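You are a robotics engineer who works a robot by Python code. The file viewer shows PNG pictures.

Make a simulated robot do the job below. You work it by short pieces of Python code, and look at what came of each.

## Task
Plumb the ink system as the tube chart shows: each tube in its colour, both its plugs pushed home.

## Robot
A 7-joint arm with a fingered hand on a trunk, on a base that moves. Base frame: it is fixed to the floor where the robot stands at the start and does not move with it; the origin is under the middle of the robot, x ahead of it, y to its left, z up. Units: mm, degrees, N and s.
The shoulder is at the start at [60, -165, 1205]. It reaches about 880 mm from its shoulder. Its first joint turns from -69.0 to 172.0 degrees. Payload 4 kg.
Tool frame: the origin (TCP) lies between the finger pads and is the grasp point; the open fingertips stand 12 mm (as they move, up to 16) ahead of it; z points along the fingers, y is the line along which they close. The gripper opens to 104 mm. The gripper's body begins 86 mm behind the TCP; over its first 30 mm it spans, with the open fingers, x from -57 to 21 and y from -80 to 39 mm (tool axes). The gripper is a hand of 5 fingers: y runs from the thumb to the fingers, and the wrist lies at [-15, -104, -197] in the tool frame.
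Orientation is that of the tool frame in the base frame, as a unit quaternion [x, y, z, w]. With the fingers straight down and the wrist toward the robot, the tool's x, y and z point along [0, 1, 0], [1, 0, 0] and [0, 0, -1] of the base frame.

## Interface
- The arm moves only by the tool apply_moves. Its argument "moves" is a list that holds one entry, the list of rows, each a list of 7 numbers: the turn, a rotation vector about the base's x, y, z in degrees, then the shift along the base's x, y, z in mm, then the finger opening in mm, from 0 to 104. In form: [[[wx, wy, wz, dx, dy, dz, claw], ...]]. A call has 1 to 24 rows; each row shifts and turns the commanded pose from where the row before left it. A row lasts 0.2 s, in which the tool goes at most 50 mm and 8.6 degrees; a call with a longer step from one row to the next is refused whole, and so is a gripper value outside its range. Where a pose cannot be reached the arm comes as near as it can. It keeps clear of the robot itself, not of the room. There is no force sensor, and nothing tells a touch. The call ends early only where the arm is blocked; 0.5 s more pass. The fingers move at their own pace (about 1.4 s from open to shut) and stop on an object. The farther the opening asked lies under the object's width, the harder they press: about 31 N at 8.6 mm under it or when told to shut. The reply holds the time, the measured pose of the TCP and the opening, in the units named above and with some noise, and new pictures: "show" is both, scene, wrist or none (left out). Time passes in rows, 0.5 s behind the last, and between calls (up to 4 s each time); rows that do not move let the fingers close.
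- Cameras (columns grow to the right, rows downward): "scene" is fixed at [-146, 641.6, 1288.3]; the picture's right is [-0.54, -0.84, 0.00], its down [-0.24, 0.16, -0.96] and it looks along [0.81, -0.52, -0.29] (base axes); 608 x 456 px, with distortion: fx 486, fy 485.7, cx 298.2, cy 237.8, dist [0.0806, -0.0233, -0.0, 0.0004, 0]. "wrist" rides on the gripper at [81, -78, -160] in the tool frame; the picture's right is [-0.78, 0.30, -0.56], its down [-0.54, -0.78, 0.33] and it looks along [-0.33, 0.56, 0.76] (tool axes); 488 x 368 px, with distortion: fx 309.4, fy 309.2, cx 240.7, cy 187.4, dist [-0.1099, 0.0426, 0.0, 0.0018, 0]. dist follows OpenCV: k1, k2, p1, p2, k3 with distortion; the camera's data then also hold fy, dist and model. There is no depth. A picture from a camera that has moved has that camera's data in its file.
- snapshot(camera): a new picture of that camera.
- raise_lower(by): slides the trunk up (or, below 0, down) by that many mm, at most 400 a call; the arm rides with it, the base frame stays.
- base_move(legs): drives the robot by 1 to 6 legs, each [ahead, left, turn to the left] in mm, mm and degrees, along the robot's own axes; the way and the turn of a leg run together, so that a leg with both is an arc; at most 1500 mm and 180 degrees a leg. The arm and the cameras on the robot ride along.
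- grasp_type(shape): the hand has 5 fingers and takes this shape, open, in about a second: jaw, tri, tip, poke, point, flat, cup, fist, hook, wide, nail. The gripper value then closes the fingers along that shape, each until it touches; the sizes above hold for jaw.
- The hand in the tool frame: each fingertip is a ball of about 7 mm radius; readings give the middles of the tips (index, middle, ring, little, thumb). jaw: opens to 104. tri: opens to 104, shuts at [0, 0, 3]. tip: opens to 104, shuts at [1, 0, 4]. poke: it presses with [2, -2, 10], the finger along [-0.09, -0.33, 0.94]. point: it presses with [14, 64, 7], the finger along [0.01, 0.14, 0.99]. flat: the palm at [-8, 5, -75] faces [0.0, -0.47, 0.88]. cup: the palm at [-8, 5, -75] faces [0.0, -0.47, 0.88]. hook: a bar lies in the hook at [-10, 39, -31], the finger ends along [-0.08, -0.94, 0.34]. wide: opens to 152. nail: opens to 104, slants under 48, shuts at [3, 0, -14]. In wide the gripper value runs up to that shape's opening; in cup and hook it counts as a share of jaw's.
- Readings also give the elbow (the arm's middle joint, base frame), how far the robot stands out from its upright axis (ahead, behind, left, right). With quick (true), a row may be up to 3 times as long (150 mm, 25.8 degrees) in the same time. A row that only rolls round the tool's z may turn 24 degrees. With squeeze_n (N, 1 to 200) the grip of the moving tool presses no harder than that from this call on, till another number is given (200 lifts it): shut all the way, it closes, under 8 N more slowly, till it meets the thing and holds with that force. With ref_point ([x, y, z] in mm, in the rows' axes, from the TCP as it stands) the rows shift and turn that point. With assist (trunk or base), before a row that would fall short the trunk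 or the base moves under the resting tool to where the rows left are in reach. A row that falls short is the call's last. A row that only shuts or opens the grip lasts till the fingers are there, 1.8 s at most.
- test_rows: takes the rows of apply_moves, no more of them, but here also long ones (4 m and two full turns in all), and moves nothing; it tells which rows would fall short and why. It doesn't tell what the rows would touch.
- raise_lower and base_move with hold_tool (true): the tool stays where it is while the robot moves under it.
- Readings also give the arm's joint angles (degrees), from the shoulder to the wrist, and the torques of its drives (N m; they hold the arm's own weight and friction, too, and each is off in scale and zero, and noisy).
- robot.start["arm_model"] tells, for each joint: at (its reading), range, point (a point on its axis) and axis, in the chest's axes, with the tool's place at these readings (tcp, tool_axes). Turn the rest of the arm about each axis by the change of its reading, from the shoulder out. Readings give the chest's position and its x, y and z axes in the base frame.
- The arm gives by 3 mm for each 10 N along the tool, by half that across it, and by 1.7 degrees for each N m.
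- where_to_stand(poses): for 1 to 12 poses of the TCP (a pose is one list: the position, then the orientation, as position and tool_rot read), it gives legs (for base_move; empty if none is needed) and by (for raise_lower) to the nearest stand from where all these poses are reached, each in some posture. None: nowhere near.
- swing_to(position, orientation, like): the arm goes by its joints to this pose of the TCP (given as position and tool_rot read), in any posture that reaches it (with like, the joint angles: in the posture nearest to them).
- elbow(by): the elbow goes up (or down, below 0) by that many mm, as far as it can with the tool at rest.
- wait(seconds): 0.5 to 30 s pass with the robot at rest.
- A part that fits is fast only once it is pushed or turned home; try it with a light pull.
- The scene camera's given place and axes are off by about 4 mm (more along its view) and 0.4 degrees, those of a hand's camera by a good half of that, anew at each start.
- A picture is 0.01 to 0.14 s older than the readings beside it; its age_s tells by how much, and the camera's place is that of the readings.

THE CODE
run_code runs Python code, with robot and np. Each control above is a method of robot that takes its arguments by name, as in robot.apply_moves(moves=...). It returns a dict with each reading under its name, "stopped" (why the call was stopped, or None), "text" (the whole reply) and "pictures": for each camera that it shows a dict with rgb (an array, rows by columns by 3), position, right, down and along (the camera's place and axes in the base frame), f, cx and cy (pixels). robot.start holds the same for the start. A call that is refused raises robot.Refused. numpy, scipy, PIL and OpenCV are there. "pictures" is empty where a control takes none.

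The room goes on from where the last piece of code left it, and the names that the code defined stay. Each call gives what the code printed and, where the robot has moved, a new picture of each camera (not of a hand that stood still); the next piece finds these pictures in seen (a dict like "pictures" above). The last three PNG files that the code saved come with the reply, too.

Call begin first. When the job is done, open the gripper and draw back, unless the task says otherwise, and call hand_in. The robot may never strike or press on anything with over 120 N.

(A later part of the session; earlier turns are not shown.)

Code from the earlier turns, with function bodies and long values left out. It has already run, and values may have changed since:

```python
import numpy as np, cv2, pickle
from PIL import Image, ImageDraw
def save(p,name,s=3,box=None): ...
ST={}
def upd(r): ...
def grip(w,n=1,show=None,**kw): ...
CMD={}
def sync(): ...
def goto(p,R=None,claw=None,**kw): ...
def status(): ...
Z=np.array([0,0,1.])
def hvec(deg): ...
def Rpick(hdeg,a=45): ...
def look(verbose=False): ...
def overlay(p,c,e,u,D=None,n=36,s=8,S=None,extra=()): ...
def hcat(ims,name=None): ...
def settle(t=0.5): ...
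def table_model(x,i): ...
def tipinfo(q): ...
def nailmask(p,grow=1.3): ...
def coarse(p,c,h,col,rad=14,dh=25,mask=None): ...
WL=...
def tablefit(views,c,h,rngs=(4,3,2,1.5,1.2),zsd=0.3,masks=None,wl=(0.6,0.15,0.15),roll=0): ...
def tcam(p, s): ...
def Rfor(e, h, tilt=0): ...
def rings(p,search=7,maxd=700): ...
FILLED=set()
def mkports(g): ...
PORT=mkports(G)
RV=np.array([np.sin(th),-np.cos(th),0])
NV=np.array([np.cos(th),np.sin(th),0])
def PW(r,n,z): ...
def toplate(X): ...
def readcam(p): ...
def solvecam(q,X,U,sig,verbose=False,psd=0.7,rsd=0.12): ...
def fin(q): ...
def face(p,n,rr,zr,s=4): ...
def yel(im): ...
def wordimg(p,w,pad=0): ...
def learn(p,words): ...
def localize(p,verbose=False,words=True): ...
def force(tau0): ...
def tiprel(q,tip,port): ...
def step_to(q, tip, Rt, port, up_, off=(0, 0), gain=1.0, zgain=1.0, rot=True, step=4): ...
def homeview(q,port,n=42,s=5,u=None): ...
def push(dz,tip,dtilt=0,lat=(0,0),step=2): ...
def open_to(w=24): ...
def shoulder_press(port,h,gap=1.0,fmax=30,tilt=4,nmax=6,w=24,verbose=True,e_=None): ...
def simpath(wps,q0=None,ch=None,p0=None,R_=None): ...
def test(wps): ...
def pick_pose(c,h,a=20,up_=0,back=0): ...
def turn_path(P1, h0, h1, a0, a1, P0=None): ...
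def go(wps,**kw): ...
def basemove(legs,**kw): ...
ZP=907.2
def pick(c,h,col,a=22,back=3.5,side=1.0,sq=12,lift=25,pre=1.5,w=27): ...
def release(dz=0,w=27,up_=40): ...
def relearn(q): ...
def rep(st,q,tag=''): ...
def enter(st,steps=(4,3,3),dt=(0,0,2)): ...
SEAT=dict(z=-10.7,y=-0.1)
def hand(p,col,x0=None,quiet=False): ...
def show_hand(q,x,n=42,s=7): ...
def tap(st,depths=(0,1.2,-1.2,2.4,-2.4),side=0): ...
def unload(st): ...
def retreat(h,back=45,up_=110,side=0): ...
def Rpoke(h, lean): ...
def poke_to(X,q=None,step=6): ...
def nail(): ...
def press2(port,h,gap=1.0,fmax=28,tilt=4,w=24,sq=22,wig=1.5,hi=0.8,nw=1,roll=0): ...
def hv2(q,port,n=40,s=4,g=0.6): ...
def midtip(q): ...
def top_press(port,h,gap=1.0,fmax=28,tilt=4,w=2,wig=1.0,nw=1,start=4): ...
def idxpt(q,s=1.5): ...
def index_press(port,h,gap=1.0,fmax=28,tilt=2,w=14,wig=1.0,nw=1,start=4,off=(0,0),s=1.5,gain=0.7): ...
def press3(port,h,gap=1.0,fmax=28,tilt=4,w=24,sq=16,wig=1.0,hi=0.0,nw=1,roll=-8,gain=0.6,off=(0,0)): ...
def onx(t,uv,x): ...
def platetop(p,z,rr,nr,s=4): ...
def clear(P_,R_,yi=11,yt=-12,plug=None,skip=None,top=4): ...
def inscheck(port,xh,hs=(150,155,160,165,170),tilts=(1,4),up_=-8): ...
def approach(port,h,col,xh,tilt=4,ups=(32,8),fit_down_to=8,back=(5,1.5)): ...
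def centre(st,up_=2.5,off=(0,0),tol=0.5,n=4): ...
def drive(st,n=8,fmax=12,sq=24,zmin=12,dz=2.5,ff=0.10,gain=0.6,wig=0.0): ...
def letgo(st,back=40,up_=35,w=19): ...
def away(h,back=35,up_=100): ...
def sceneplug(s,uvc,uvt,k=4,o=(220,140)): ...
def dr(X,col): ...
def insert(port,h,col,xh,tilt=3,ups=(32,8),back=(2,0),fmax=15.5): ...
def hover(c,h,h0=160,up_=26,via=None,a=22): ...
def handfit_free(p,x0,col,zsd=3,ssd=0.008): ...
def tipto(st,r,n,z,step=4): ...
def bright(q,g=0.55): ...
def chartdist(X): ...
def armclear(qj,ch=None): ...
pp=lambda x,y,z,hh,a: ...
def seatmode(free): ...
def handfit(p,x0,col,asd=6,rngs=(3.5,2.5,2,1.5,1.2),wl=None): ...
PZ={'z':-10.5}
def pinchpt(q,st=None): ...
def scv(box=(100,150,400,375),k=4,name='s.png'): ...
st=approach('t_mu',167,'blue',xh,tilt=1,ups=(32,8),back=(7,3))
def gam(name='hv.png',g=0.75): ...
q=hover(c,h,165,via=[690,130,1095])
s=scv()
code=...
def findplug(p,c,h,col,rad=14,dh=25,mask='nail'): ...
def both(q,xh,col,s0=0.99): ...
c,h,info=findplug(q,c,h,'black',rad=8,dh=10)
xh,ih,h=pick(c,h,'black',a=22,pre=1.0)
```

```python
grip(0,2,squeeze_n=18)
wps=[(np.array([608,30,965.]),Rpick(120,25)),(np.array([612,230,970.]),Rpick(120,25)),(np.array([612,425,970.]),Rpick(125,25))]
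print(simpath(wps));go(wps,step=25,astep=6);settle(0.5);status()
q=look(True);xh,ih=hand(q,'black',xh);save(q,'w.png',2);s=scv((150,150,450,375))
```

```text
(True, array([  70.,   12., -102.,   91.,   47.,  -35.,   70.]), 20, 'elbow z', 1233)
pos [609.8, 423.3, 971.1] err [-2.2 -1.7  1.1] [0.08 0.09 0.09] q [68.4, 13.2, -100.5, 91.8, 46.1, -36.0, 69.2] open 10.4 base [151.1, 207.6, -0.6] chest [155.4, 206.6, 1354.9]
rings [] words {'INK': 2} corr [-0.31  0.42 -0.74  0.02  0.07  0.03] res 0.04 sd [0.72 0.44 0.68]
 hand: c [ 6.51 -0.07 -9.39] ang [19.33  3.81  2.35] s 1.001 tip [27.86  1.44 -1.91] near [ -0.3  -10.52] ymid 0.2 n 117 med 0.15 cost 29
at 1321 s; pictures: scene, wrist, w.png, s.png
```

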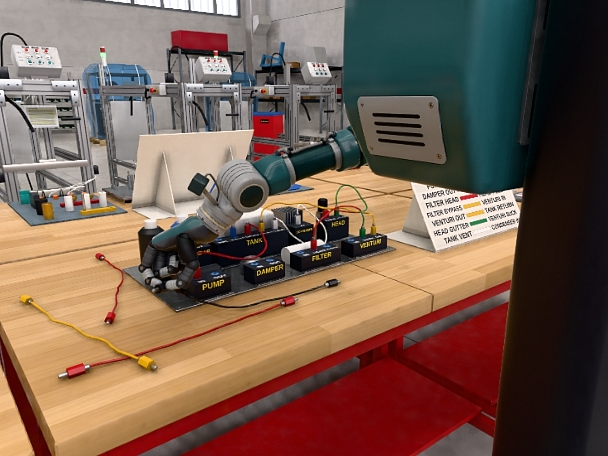

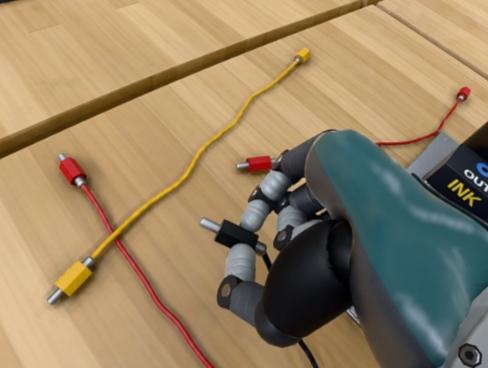

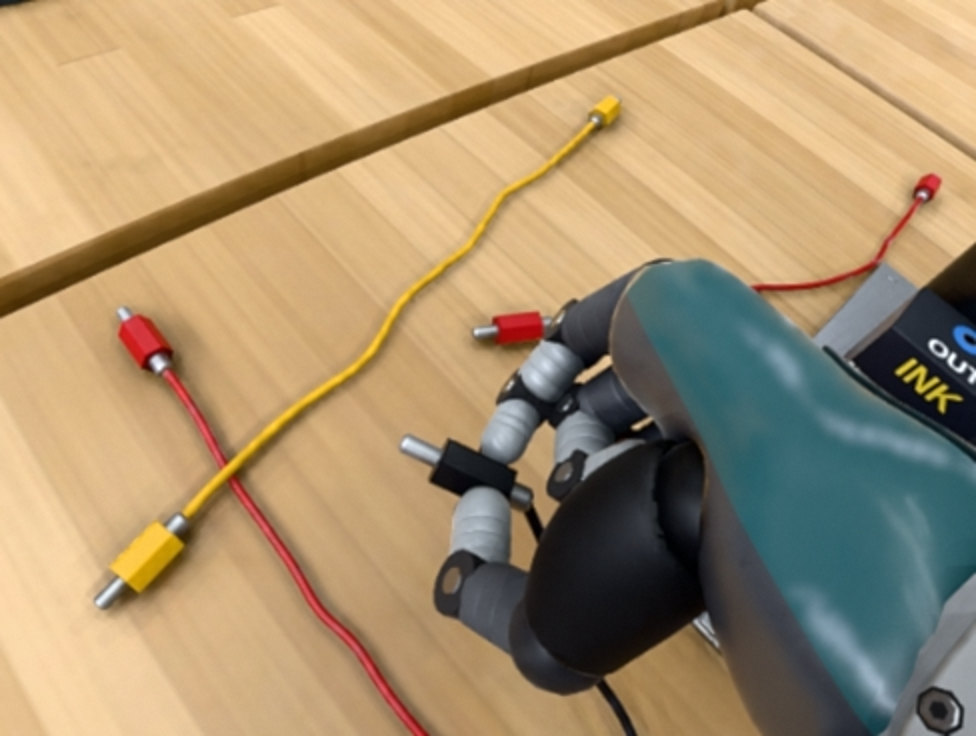

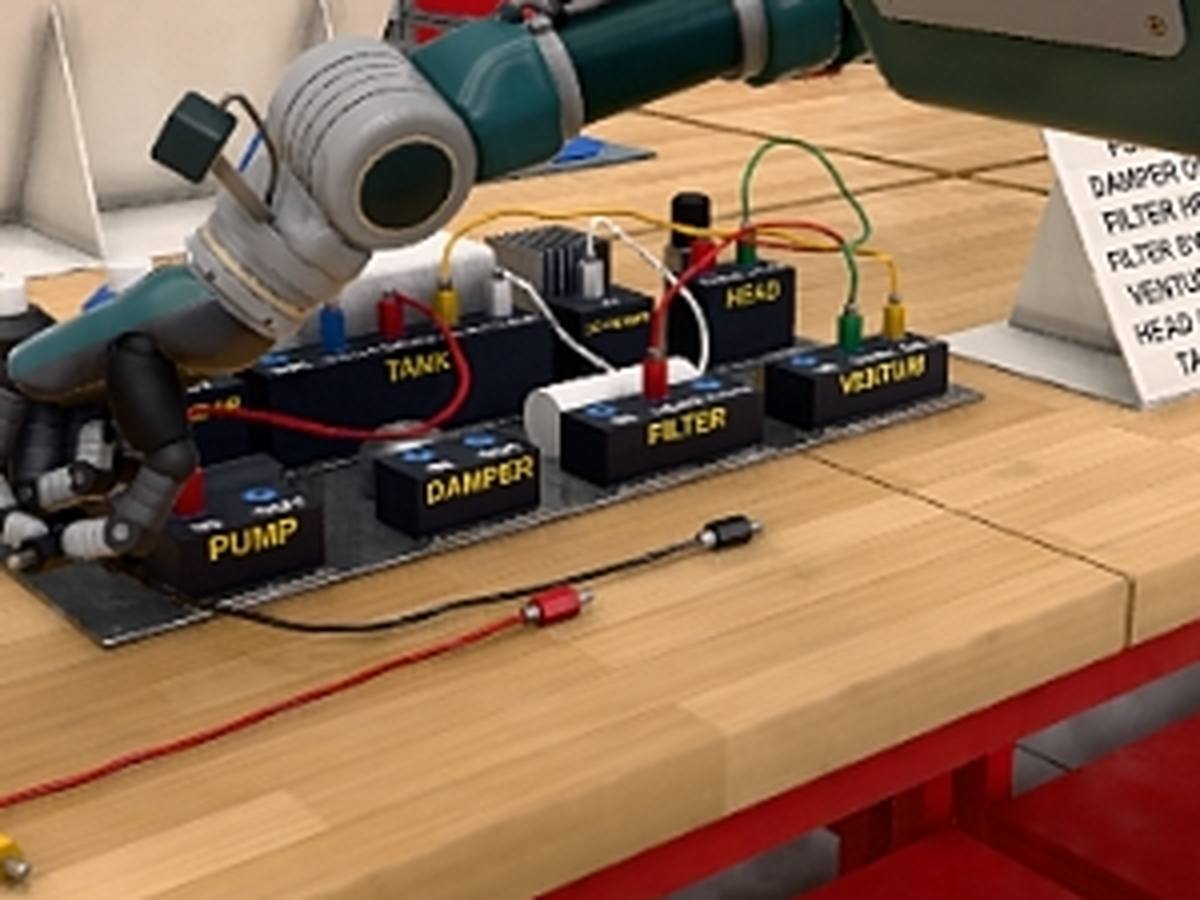

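```python
hI=165;port='t_ink'
Pa=PORT[port]+hvec(hI)*60;Pa[2]=1055
wps=[(np.array([625,380,1040.]),Rpick(140,25)),(np.array([700,290,1075.]),Rpick(hI,0)),(Pa,Rfor(ih['e'],hI,8))]
print(simpath(wps))
go(wps,step=25,astep=6);settle(0.5);status()
q=look(True);print(tipinfo(q));xh,ih=hand(q,'black',xh);ih['ims'][0].save('f.png');save(q,'w.png',2);s=scv()
inscheck(port,xh,hs=(160,165,170),tilts=(1,4))
```

```text
(True, array([  78.,   28., -107.,   96.,   -1.,  -44.,   20.]), 36, 'elbow z', 1261)
pos [806.0, 226.5, 1052.6] err [-1.49 -0.69 -2.4 ] [-0.32  0.29 -0.02] q [75.0, 28.2, -103.5, 96.7, -0.1, -44.8, 15.8] open 10.1 base [151.1, 207.6, -0.6] chest [156.4, 206.1, 1358.2]
rings ['ink_out', 't_ink'] words {'TANK': 3, 'MAKEUP': 3, 'INK': 2} corr [ 0.88  0.49  1.07 -0.07 -0.05 -0.05] res 0.12 sd [0.22 0.15 0.09]
open 10.1 idx [  3.1  11.6 -14.5] thb [  3.3 -11.1 -15.1] dist 22.7
 hand: c [ 6.39 -0.64 -9.51] ang [18.61  4.16  3.2 ] s 1.015 tip [28.11  1.03 -2.2 ] near [ -0.87 -10.55] ymid 0.2 n 100 med 0.05 cost 7
160 1 cam [125. -44. 965.] [(2.8, 'itip', 'tank'), (3.6, 'iPIP', 'mu_out'), (4.5, 'ptop', 'tank'), (7.8, 'fer', 'tank')]
160 4 cam [126. -44. 974.] [(1.4, 'itip', 'tank'), (2.9, 'ptop', 'tank'), (3.9, 'iPIP', 'mu_out'), (6.0, 'fer', 'tank')]
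165 1 cam [141. -44. 965.] [(3.8, 'itip', 'tank'), (4.4, 'ptop', 'tank'), (6.3, 'iPIP', 'mu_out'), (7.8, 'fer', 'tank')]
165 4 cam [141. -43. 974.] [(2.5, 'itip', 'tank'), (2.8, 'ptop', 'tank'), (5.9, 'fer', 'tank'), (6.1, 'iPIP', 'mu_out')]
170 1 cam [157. -42. 965.] [(4.4, 'ptop', 'tank'), (4.9, 'itip', 'tank'), (6.3, 'tIP', 't_mu'), (7.8, 'fer', 'tank')]
170 4 cam [157. -41. 974.] [(2.8, 'ptop', 'tank'), (3.5, 'itip', 'tank'), (4.8, 'tIP', 't_mu'), (5.8, 'fer', 'tank')]
at 1327 s; pictures: scene, wrist, f.png, w.png, s.png
```

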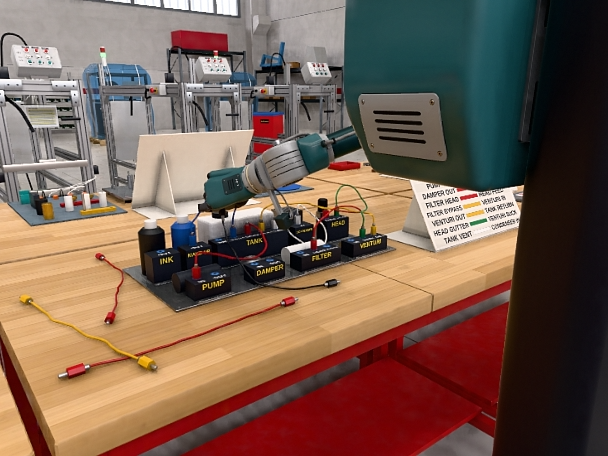

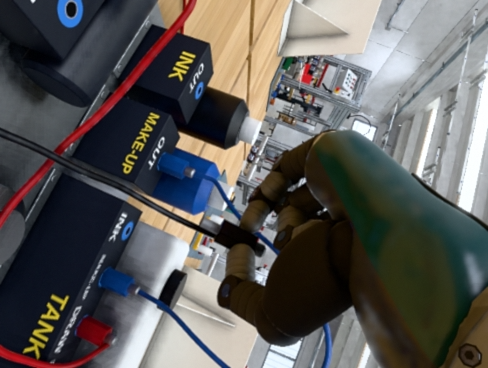

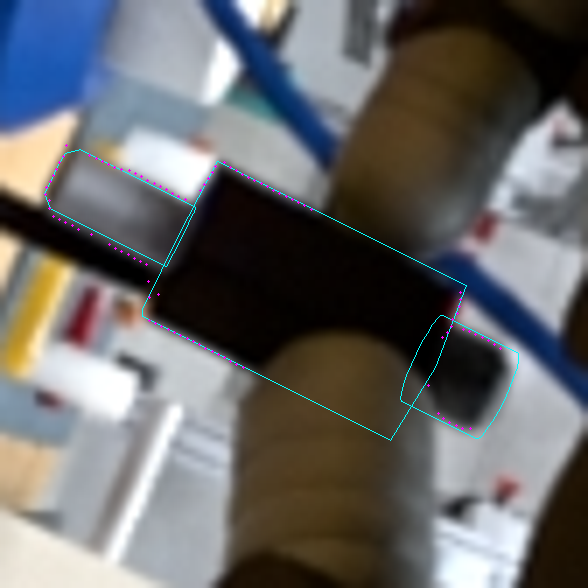

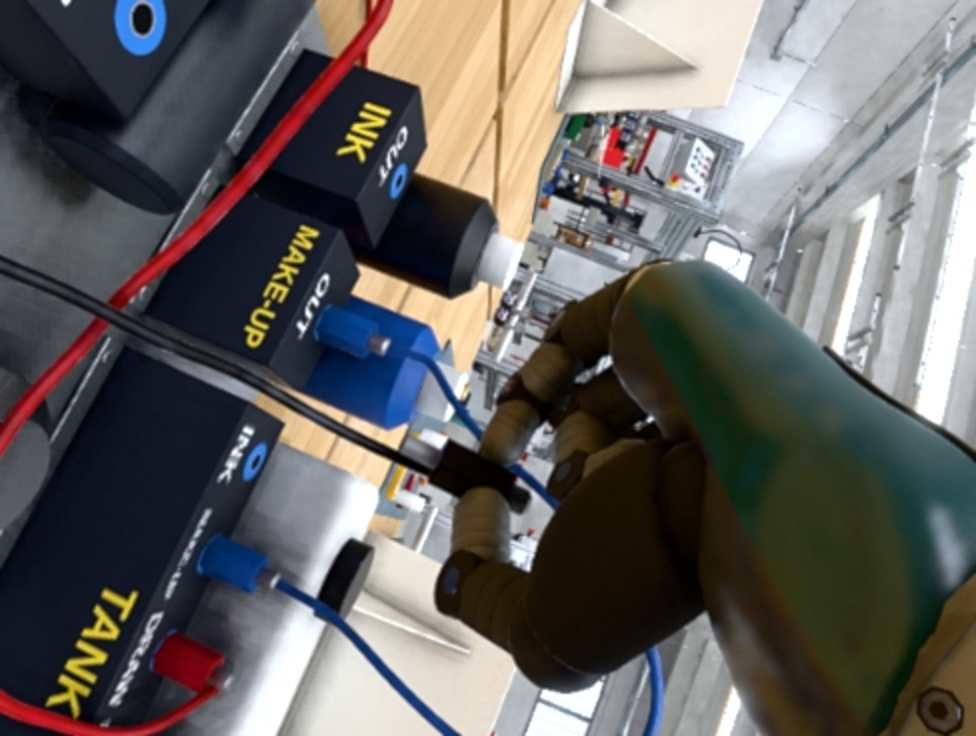

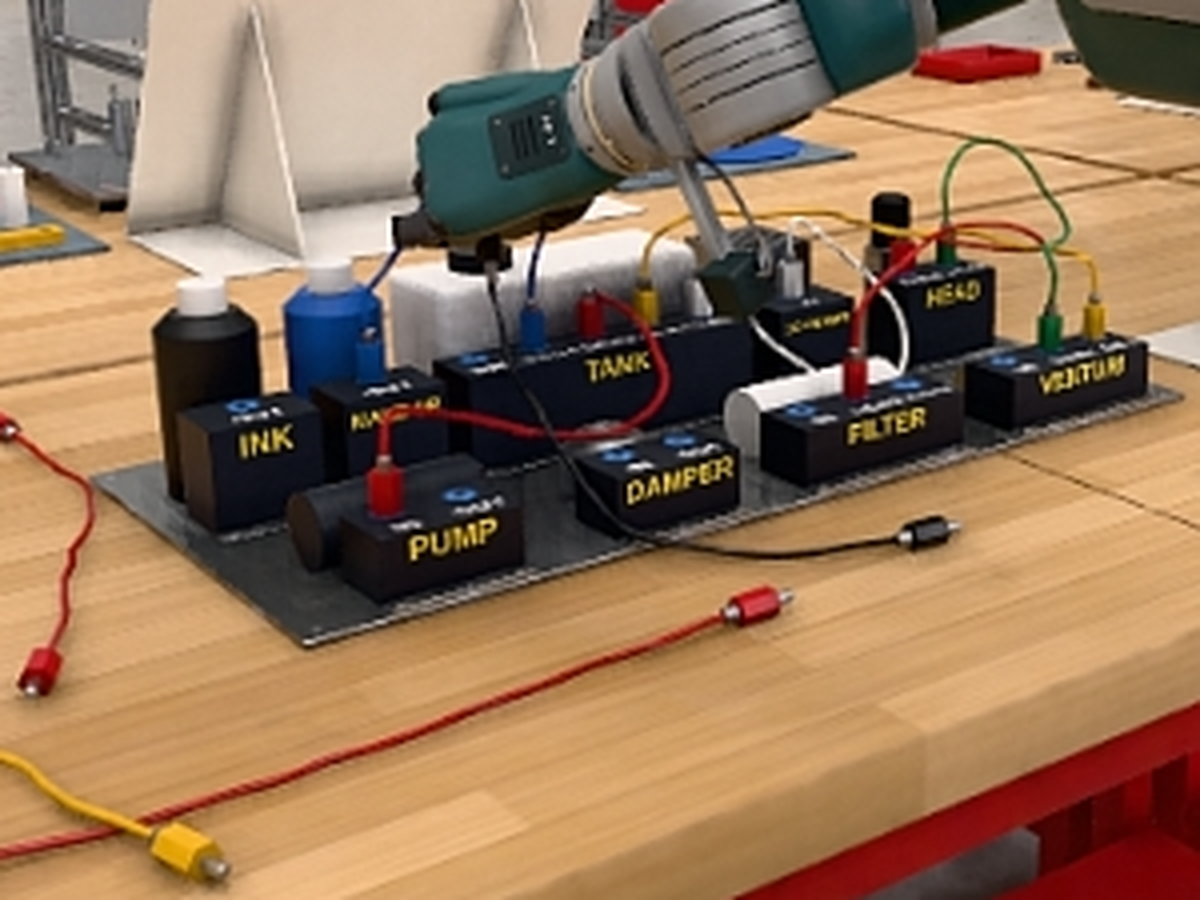

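```python
st=approach('t_ink',165,'black',xh,tilt=1,ups=(48,),back=(8,))
ims=[]
for r_,n_,z_ in ((12,-3,36),(12,-2,20),(12,-1,8)):
    tipto(st,r_,n_,z_);q=look();ims.append(hv2(q,'t_ink',50,4))
hcat(ims,'f.png');save(bright(q) if False else q,'w.png',2);s=scv()
```

```text
hand: c [ 7.25 -0.41 -9.56] ang [12.9   1.7   4.67] s 0.988 tip [29.06  0.25 -4.56] near [ -0.53 -10.46] ymid 0.8 n 87 med 0.13 cost 16
 up 48 tip [  1.47 -10.23  48.25] lean r,n [0.  6.9] nr 1 nw 5 corr [-0.84 -0.49  0.08] cam [ 142.11  -51.43 1021.25]
 clear [(1.1, 'ptop', 'tank'), (1.3, 'itip', 'tank'), (3.7, 'fer', 'tank'), (5.4, 'iPIP', 'mu_out')]
tip [10.03 -3.07 36.28] nw 6 nr 0 cam [ 151.15  -44.23 1009.27]
tip [11.3  -1.95 18.7 ] nw 6 nr 0 cam [152.41 -43.11 991.71]
tip [12.54 -1.76  8.98] nw 6 nr 0 cam [153.7  -42.92 982.02]
at 1335 s; pictures: scene, wrist, f.png, w.png, s.png
```

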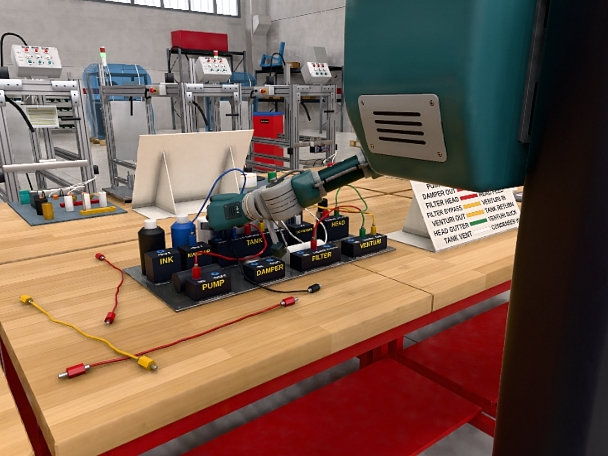

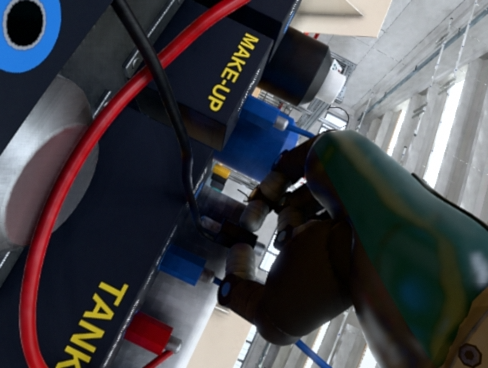

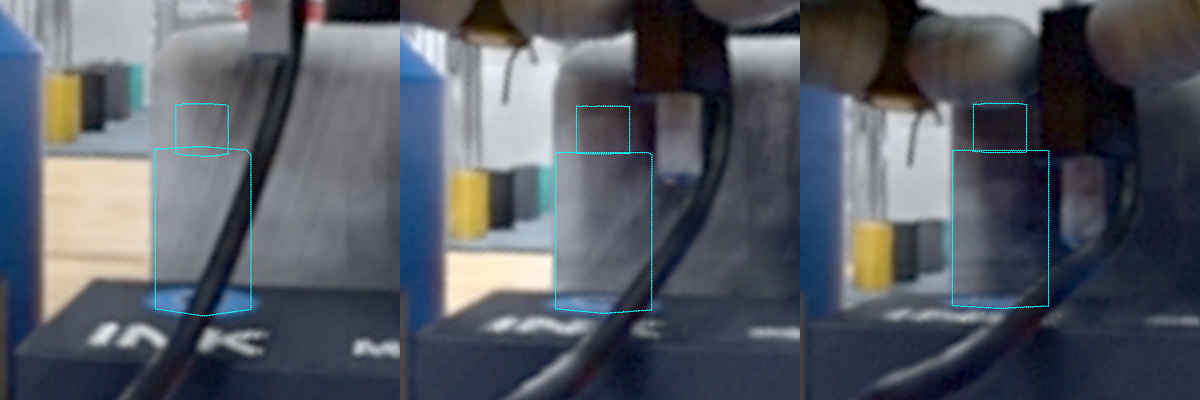

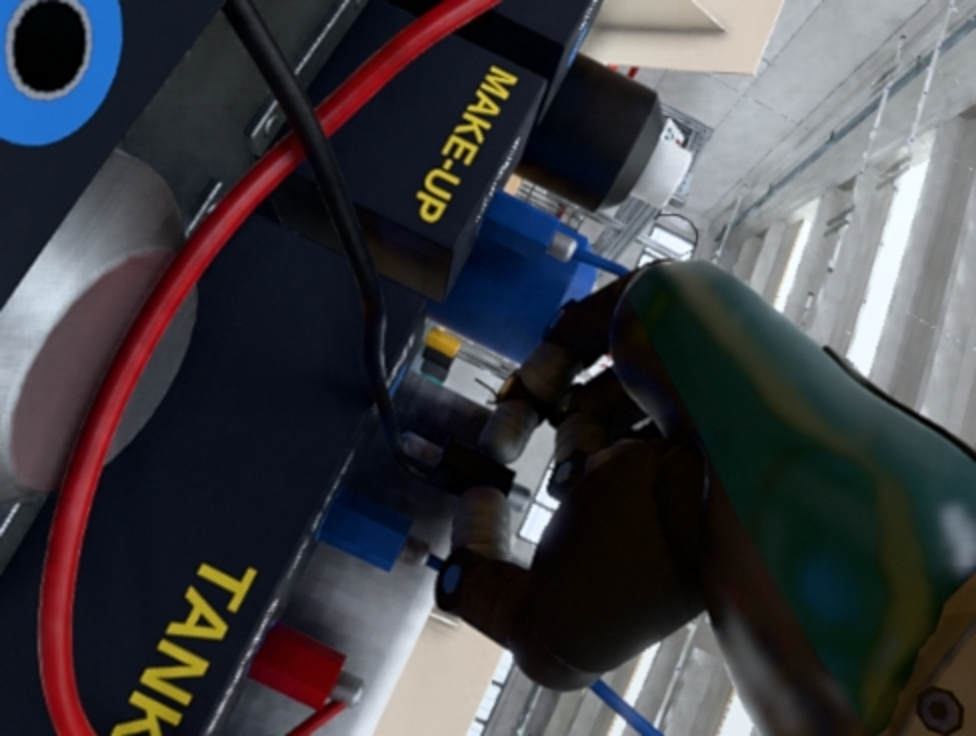

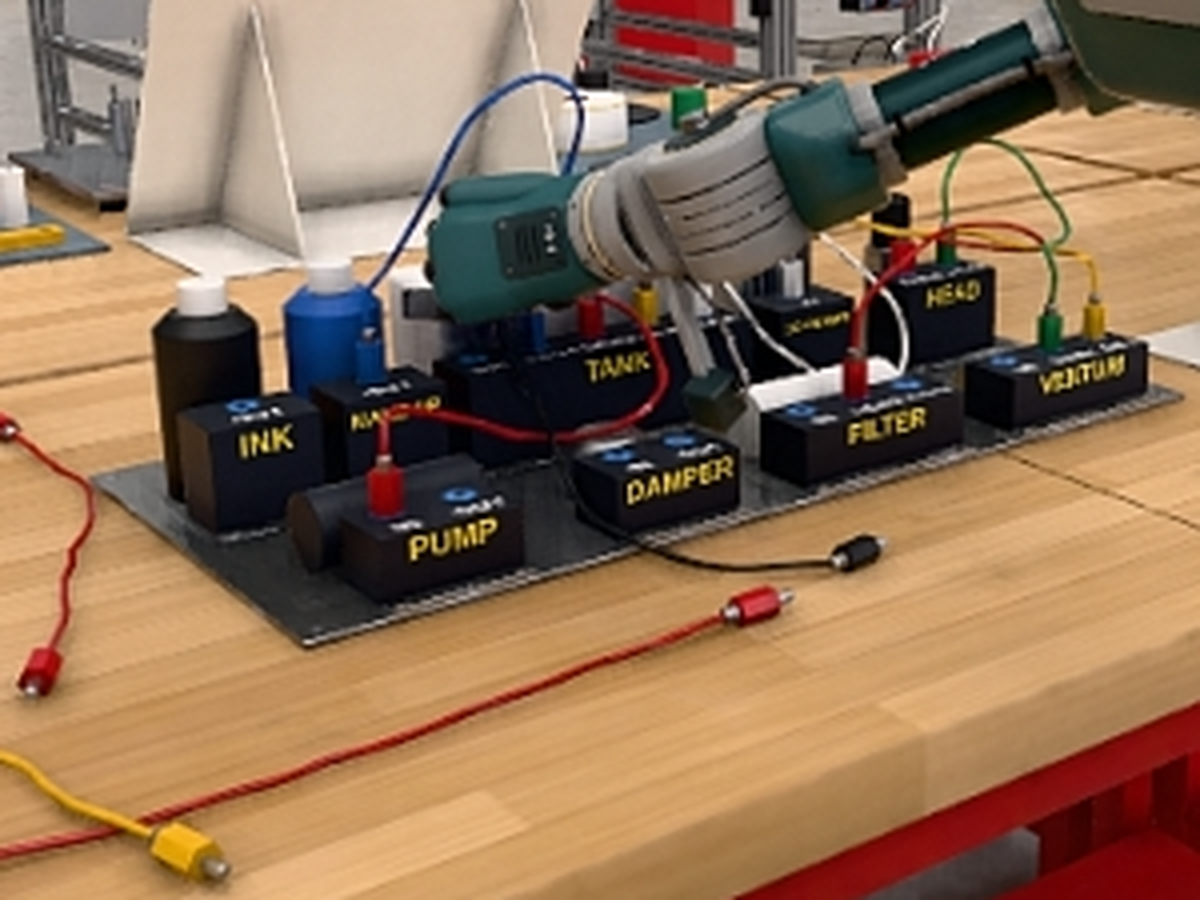

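```python
ims=[]
for r_,n_,z_ in ((10,0,4),(0,0,4)):
    tipto(st,r_,n_,z_);q=look();ims.append(hv2(q,'t_ink',36,6,0.5))
x2,i2=hand(q,'black',st['xh']);ims.append(i2['ims'][0].resize((432,432)))
hcat(ims,'f.png');st['q']=q
```

```text
tip [10.49  0.06  4.65] nw 5 nr 0 cam [151.57 -41.1  977.64]
tip [-0.19  0.88  3.  ] nw 5 nr 0 cam [140.87 -40.28 976.01]
 hand: c [  8.65   0.11 -10.84] ang [ 0.55 -6.47 46.36] s 1.005 tip [ 31.27  -2.45 -10.63] near [  0.72 -10.89] ymid 0.8 n 55 med 0.07 cost 9
at 1338 s; pictures: scene, wrist, f.png
```

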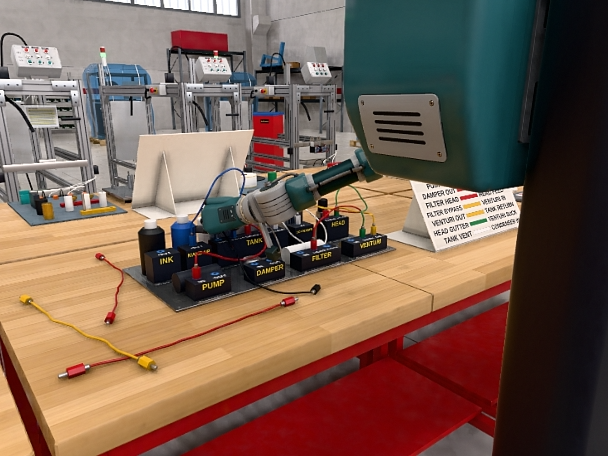

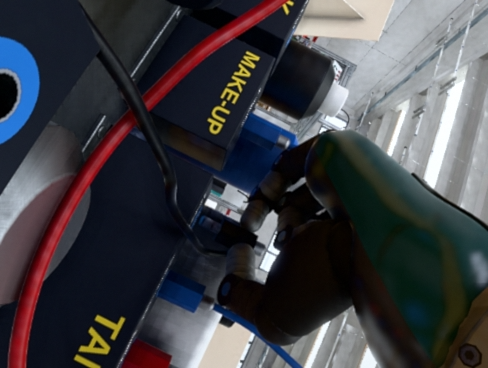

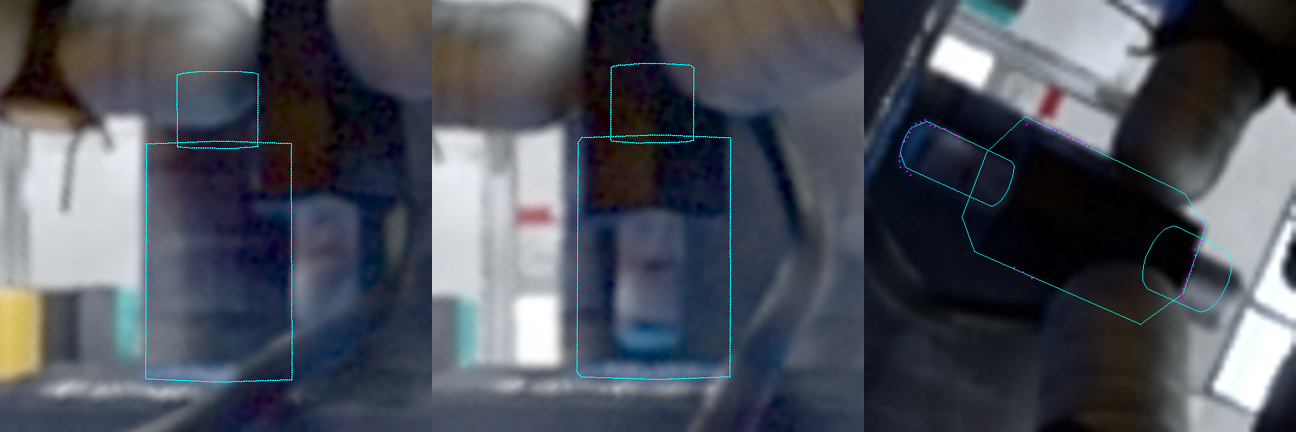

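```python
st['tau0']=np.array(ST['joint torques'])
ok=tap(st,depths=(-1.0,0.2,-2.2,1.4,-3.4));print(ok);gam('ent.png',0.6)
```

```text
centre tip [-0.08 -1.    2.19] F [-0. -0. -0.] nw 5 nr 0 cam z 975.2 dist 23.9
  tap -1.0 tip [ 0.5  -0.55 -2.58] F [-2.08 -0.4   4.2 ] nw 4 nr 0 cam z 970.1 dist 23.9
True
at 1340 s; pictures: scene, wrist, ent.png
```

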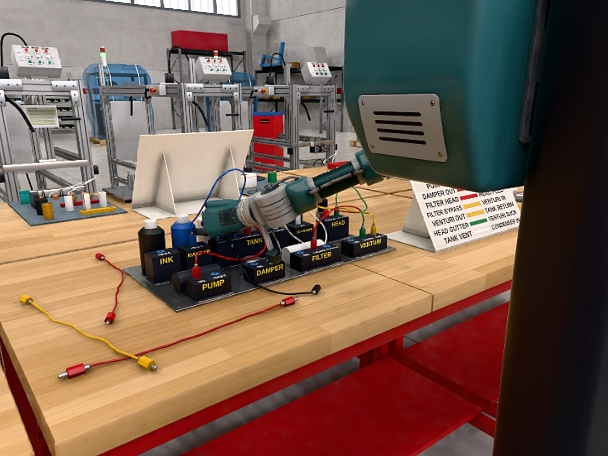

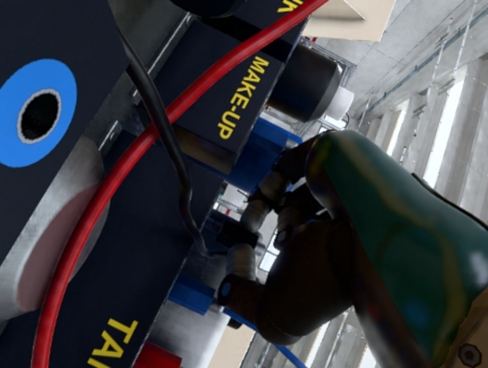

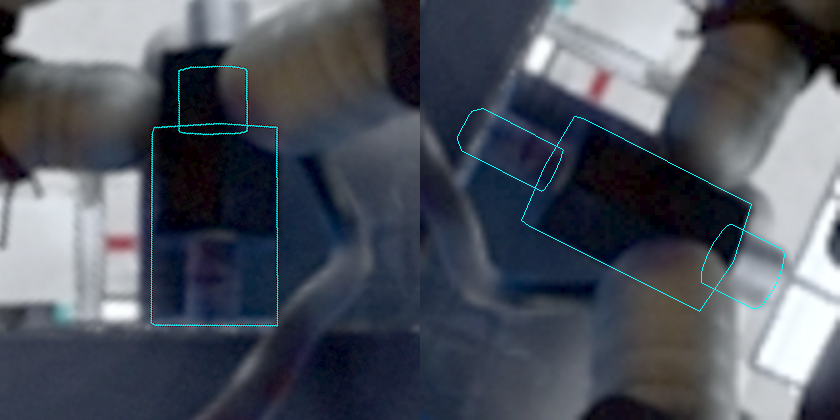

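```python
F=drive(st,n=4,fmax=8,zmin=9);gam('drv.png',0.75)
```

```text
start pinch [ 0.2   2.35 22.72] F [0.11 0.37 2.58] nw 5 cam z 969.9 dist 24.5
   upright pinch [-0.56  1.15 22.8 ] F [4.36 0.53 1.42] nw 6 cam z 970.0 dist 24.5
   upright pinch [-0.47 -0.15 22.85] F [5.89 1.83 2.29] nw 6 cam z 969.0 dist 24.5
   push pinch [-0.55 -0.22 22.47] F [1.57 0.02 4.6 ] nw 6 cam z 968.2 dist 24.5
   push pinch [-0.34 -0.07 20.72] F [1.16 0.4  5.33] nw 5 cam z 967.4 dist 24.5
   push pinch [-0.47 -0.58 19.26] F [2.85 1.96 7.28] nw 5 cam z 965.1 dist 23.8
   push pinch [-1.03 -0.87 18.22] F [3.56 2.83 8.24] nw 5 cam z 963.9 dist 22.9
at 1345 s; pictures: scene, wrist, drv.png
```

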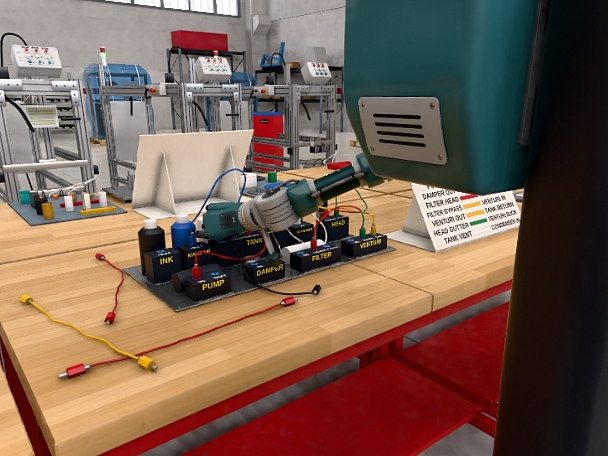

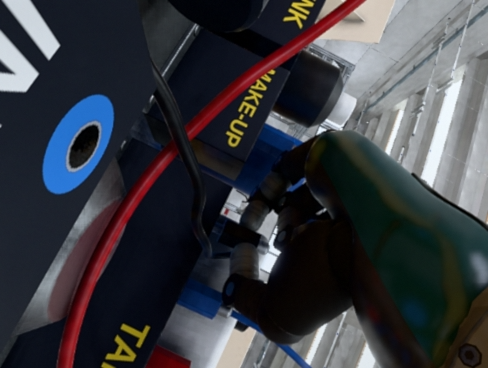

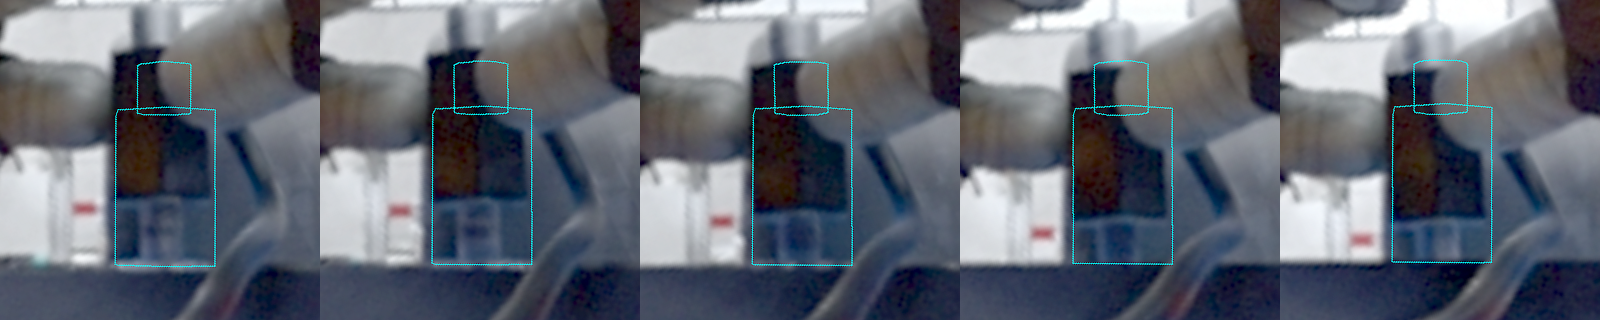

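```python
F=drive(st,n=9,fmax=15.5,zmin=9);gam('drv.png',0.75)
```

```text
start pinch [-1.03 -0.88 18.22] F [3.56 2.83 8.24] nw 5 cam z 963.9 dist 22.9
   upright pinch [-0.83 -0.46 18.09] F [0.6  2.79 9.26] nw 5 cam z 963.8 dist 22.9
   push pinch [-0.75 -0.23 17.68] F [-0.51  2.57 12.06] nw 5 cam z 963.4 dist 22.9
   push pinch [-0.76 -0.58 15.69] F [-0.44  3.4  14.29] nw 4 cam z 961.2 dist 22.9
   push pinch [-0.73 -0.44 14.55] F [-1.1   3.72 16.14] nw 5 cam z 960.0 dist 22.8
at 1347 s; pictures: scene, wrist, drv.png
```

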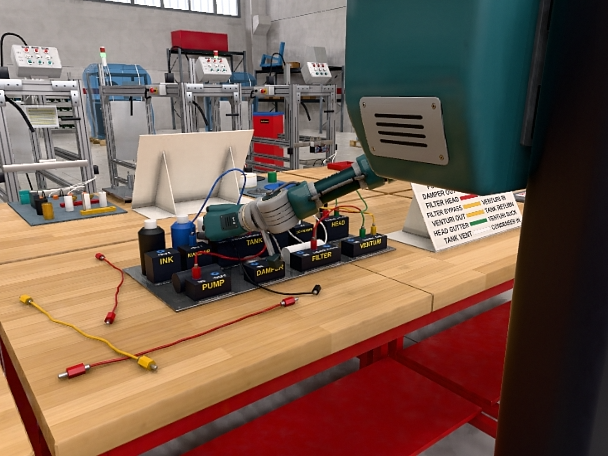

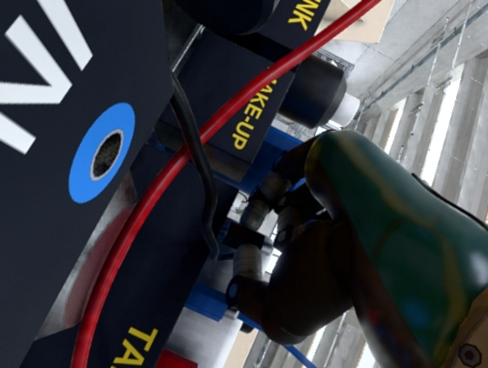

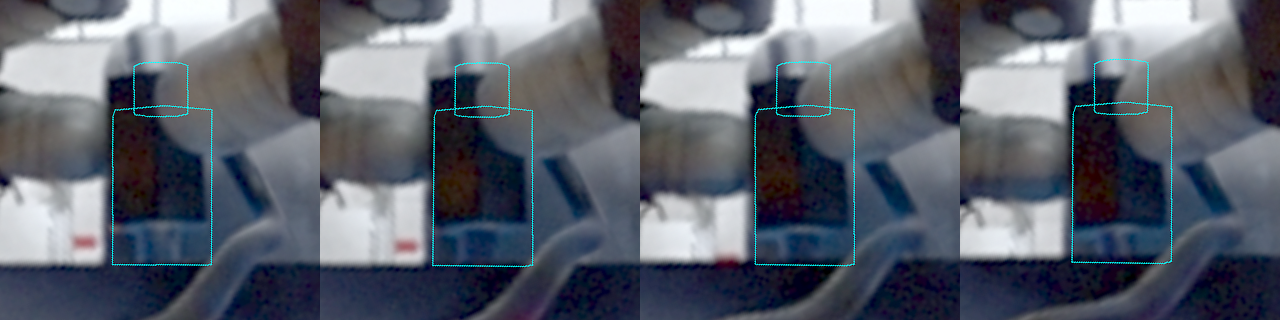

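```python
def nudge(st,seq):
    ims=[];port=st['port']
    for dr,dn,dz in seq:
        goto(CMD['p']+RV*dr+NV*dn+Z*dz,step=1.5);q=look();F=force(st['tau0'])
        print((dr,dn,dz),'pinch',toplate(pinchpt(q))-toplate(PORT[port]),'F',F,'nw',q['nw'],'tips x',q['tips'][[0,4],0]);ims.append(hv2(q,port,g=0.5))
    hcat(ims[-6:],'drv.png');st['q']=q;return q
q=nudge(st,[(1.5,0,0),(1.0,0,0),(0,1.5,0),(0,-3,0)])
```

```text
(1.5, 0, 0) pinch [-0.75 -0.39 14.52] F [ 2.13  5.42 14.86] nw 5 tips x [ 2.3 -0.6]
(1.0, 0, 0) pinch [-0.65 -0.45 14.44] F [ 2.88  6.98 14.42] nw 5 tips x [ 2.3 -0.6]
(0, 1.5, 0) pinch [-0.35 -0.28 14.23] F [-1.51  6.2  13.89] nw 5 tips x [ 2.3 -0.6]
(0, -3, 0) pinch [-0.07 -1.2  11.57] F [5.59 8.73 7.7 ] nw 5 tips x [ 2.3 -0.6]
at 1349 s; pictures: scene, wrist, drv.png
```

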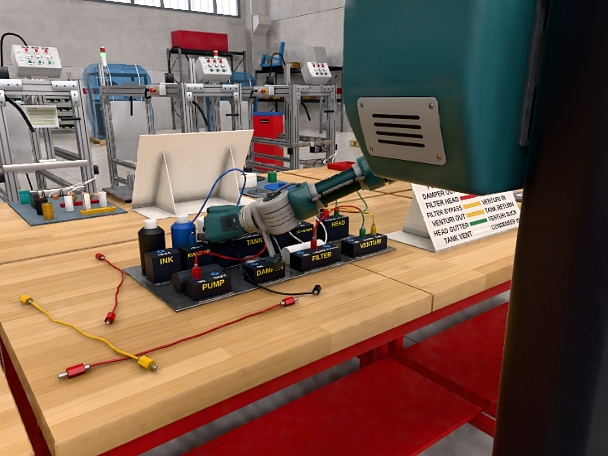

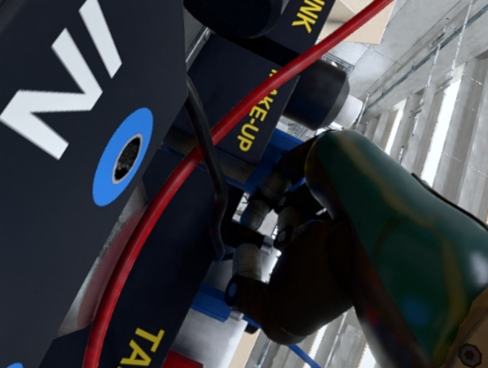

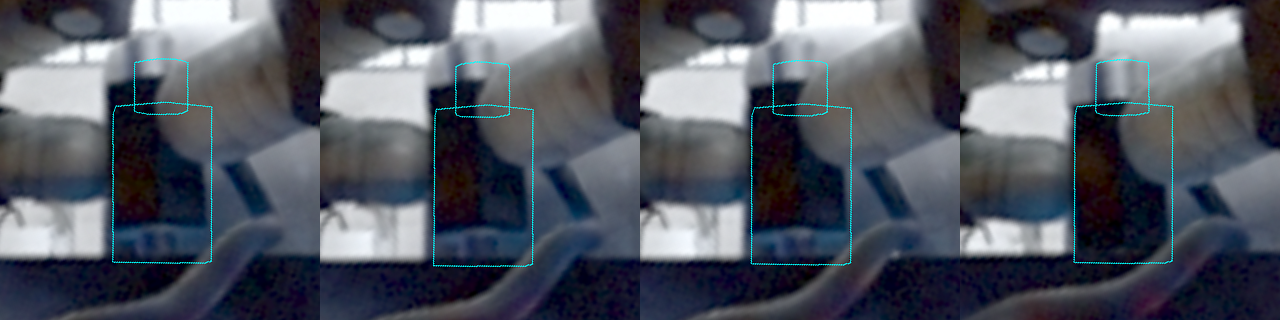

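```python
q=nudge(st,[(-1.5,1,-2.5),(0,0,-2.5)])
q=letgo(st,32,35,w=18);status();gam();s=scv()
```

```text
(-1.5, 1, -2.5) pinch [-0.   -1.61 10.93] F [ 4.02  6.07 10.63] nw 5 tips x [ 2.3 -0.6]
(0, 0, -2.5) pinch [-0.11 -1.39 10.69] F [ 0.04  4.19 16.29] nw 5 tips x [ 2.3 -0.6]
pos [840.5, 213.8, 1012.2] err [-1.65  0.88  0.73] [-0.38 -0.03 -0.27] q [65.7, 26.1, -99.7, 85.5, -18.6, -39.8, 20.3] open 19.8 base [151.1, 207.6, -0.6] chest [156.3, 205.9, 1355.3]
at 1356 s; pictures: scene, wrist, drv.png, hv.png, s.png
```

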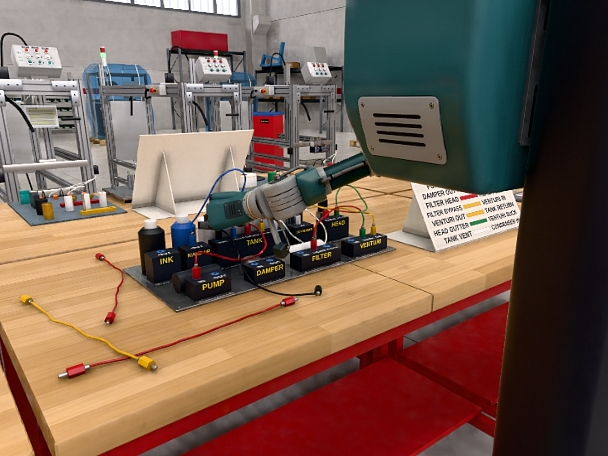

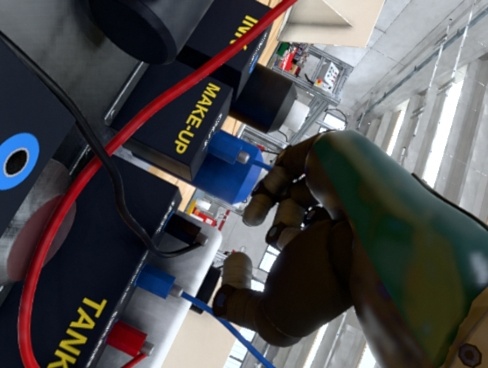

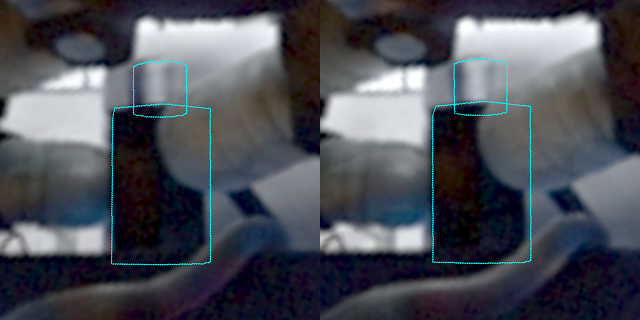

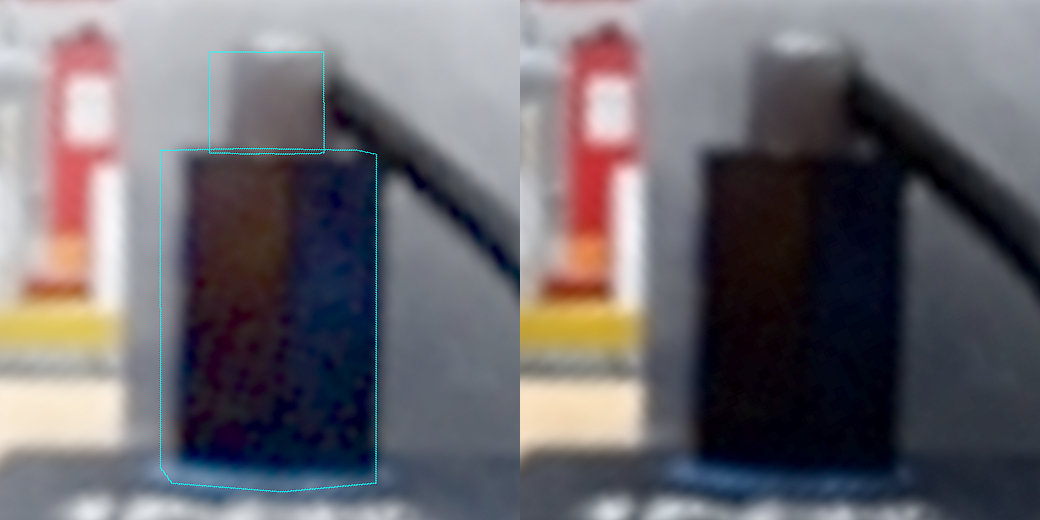

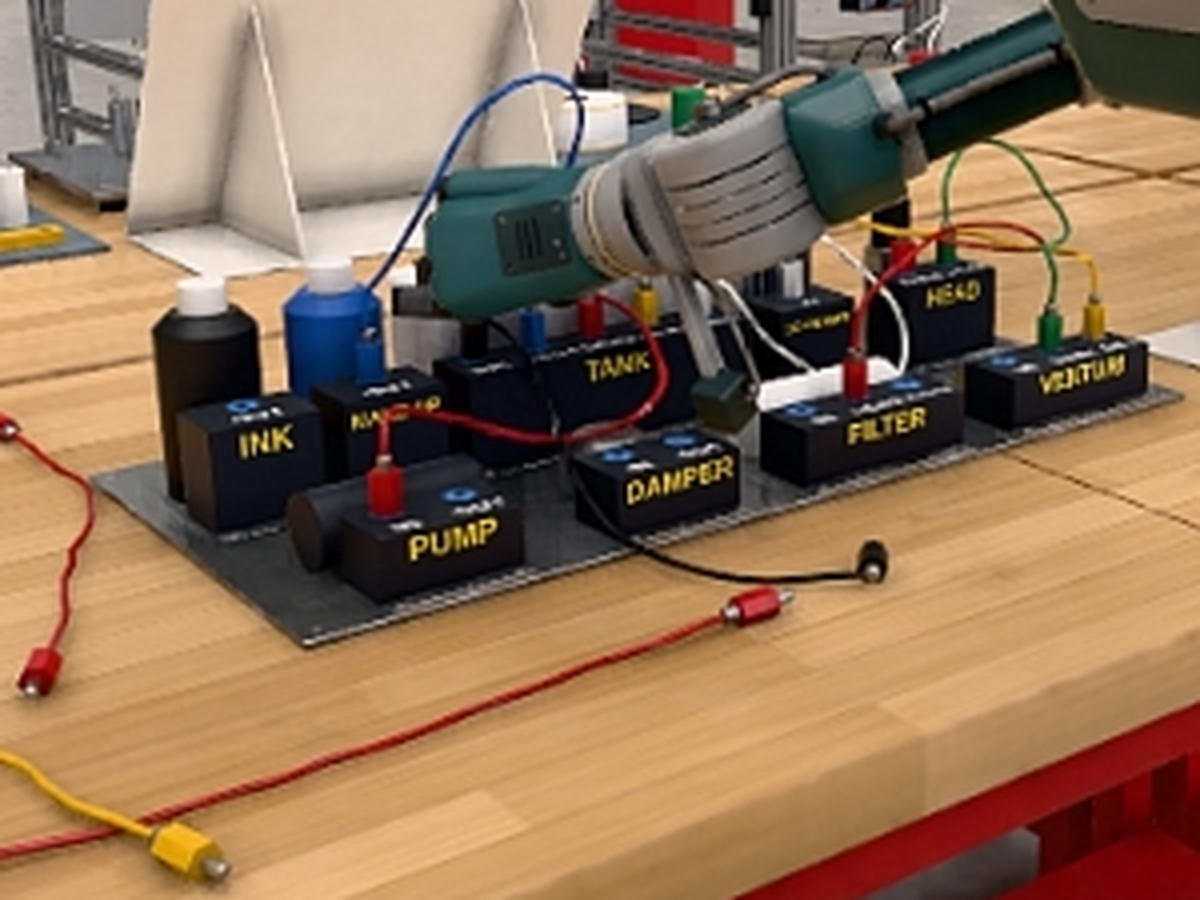

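```python
FILLED.add('t_ink')
away(165,45,90)
upd(robot.elbow(by=70));sync()
s=scv();c,h=sceneplug(s,(873,560),(872,574),o=(100,150))
q=hover(c,150,165,via=[690,180,1095],up_=34);c,h,info=findplug(q,c,330,'black',rad=20,dh=35);info['im'].save('f.png');s=scv()
for h1 in (60,30,0,-30,210,240,270,300):
    print(h1,simpath(turn_path(CMD['p'],150,h1,22,15)))
```

```text
scene plug [593.79 122.31 907.2 ] 143.59973178403354
(True, array([  78.,   47., -119.,   93.,  133.,  -27.,  -46.]), 7, 'elbow z', 1301)
rings ['ink_out', 'p_out', 'd_in'] words {'MAKEUP': 3} corr [ 0.17  0.76 -0.28 -0.01  0.06  0.  ] res 0.13 sd [0.31 0.26 0.37]
pos [594.0, 122.8, 925.0] err [-0.23  0.98 -1.61] [ 0.07  0.07 -0.12] q [76.2, 47.9, -116.1, 93.7, 128.6, -28.5, -42.0] open 26.9 base [151.1, 207.6, -0.6] chest [154.3, 204.8, 1356.7]
 plug [601.18 112.54 907.2  323.34  -0.   -11.33] -> [601.18 112.54] coarse [601.78 111.54] 327 score 0.29 n 77 med 0.07 rings 3
60 (False, array([ -12.,  -20.,   -2.,  120.,  158.,   67., -154.]), 3, 'elbow z', 1040)
30 (False, array([ -10.,  -20.,  -12.,  114.,  131.,   77., -114.]), 3, 'elbow z', 1040)
0 (False, array([ -1., -20., -17., 103., 120.,  98., -83.]), 3, 'elbow z', 1038)
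-30 (False, array([  8., -20., -14.,  92., 122., 112., -57.]), 3, 'elbow z', 1038)
210 (True, array([  75.,   31., -110.,   74.,  127.,  -69.,  -88.]), 34, 'elbow z', 1272)
240 (True, array([  76.,   22., -112.,   68.,  121.,  -84., -107.]), 31, 'elbow z', 1269)
270 (True, array([  78.,   15., -116.,   70.,  112.,  -92., -124.]), 23, 'elbow z', 1269)
300 (True, array([  81.,   11., -121.,   78.,  100.,  -94., -139.]), 21, 'elbow z', 1268)
at 1365 s; pictures: scene, wrist, w.png, f.png, s.png
```

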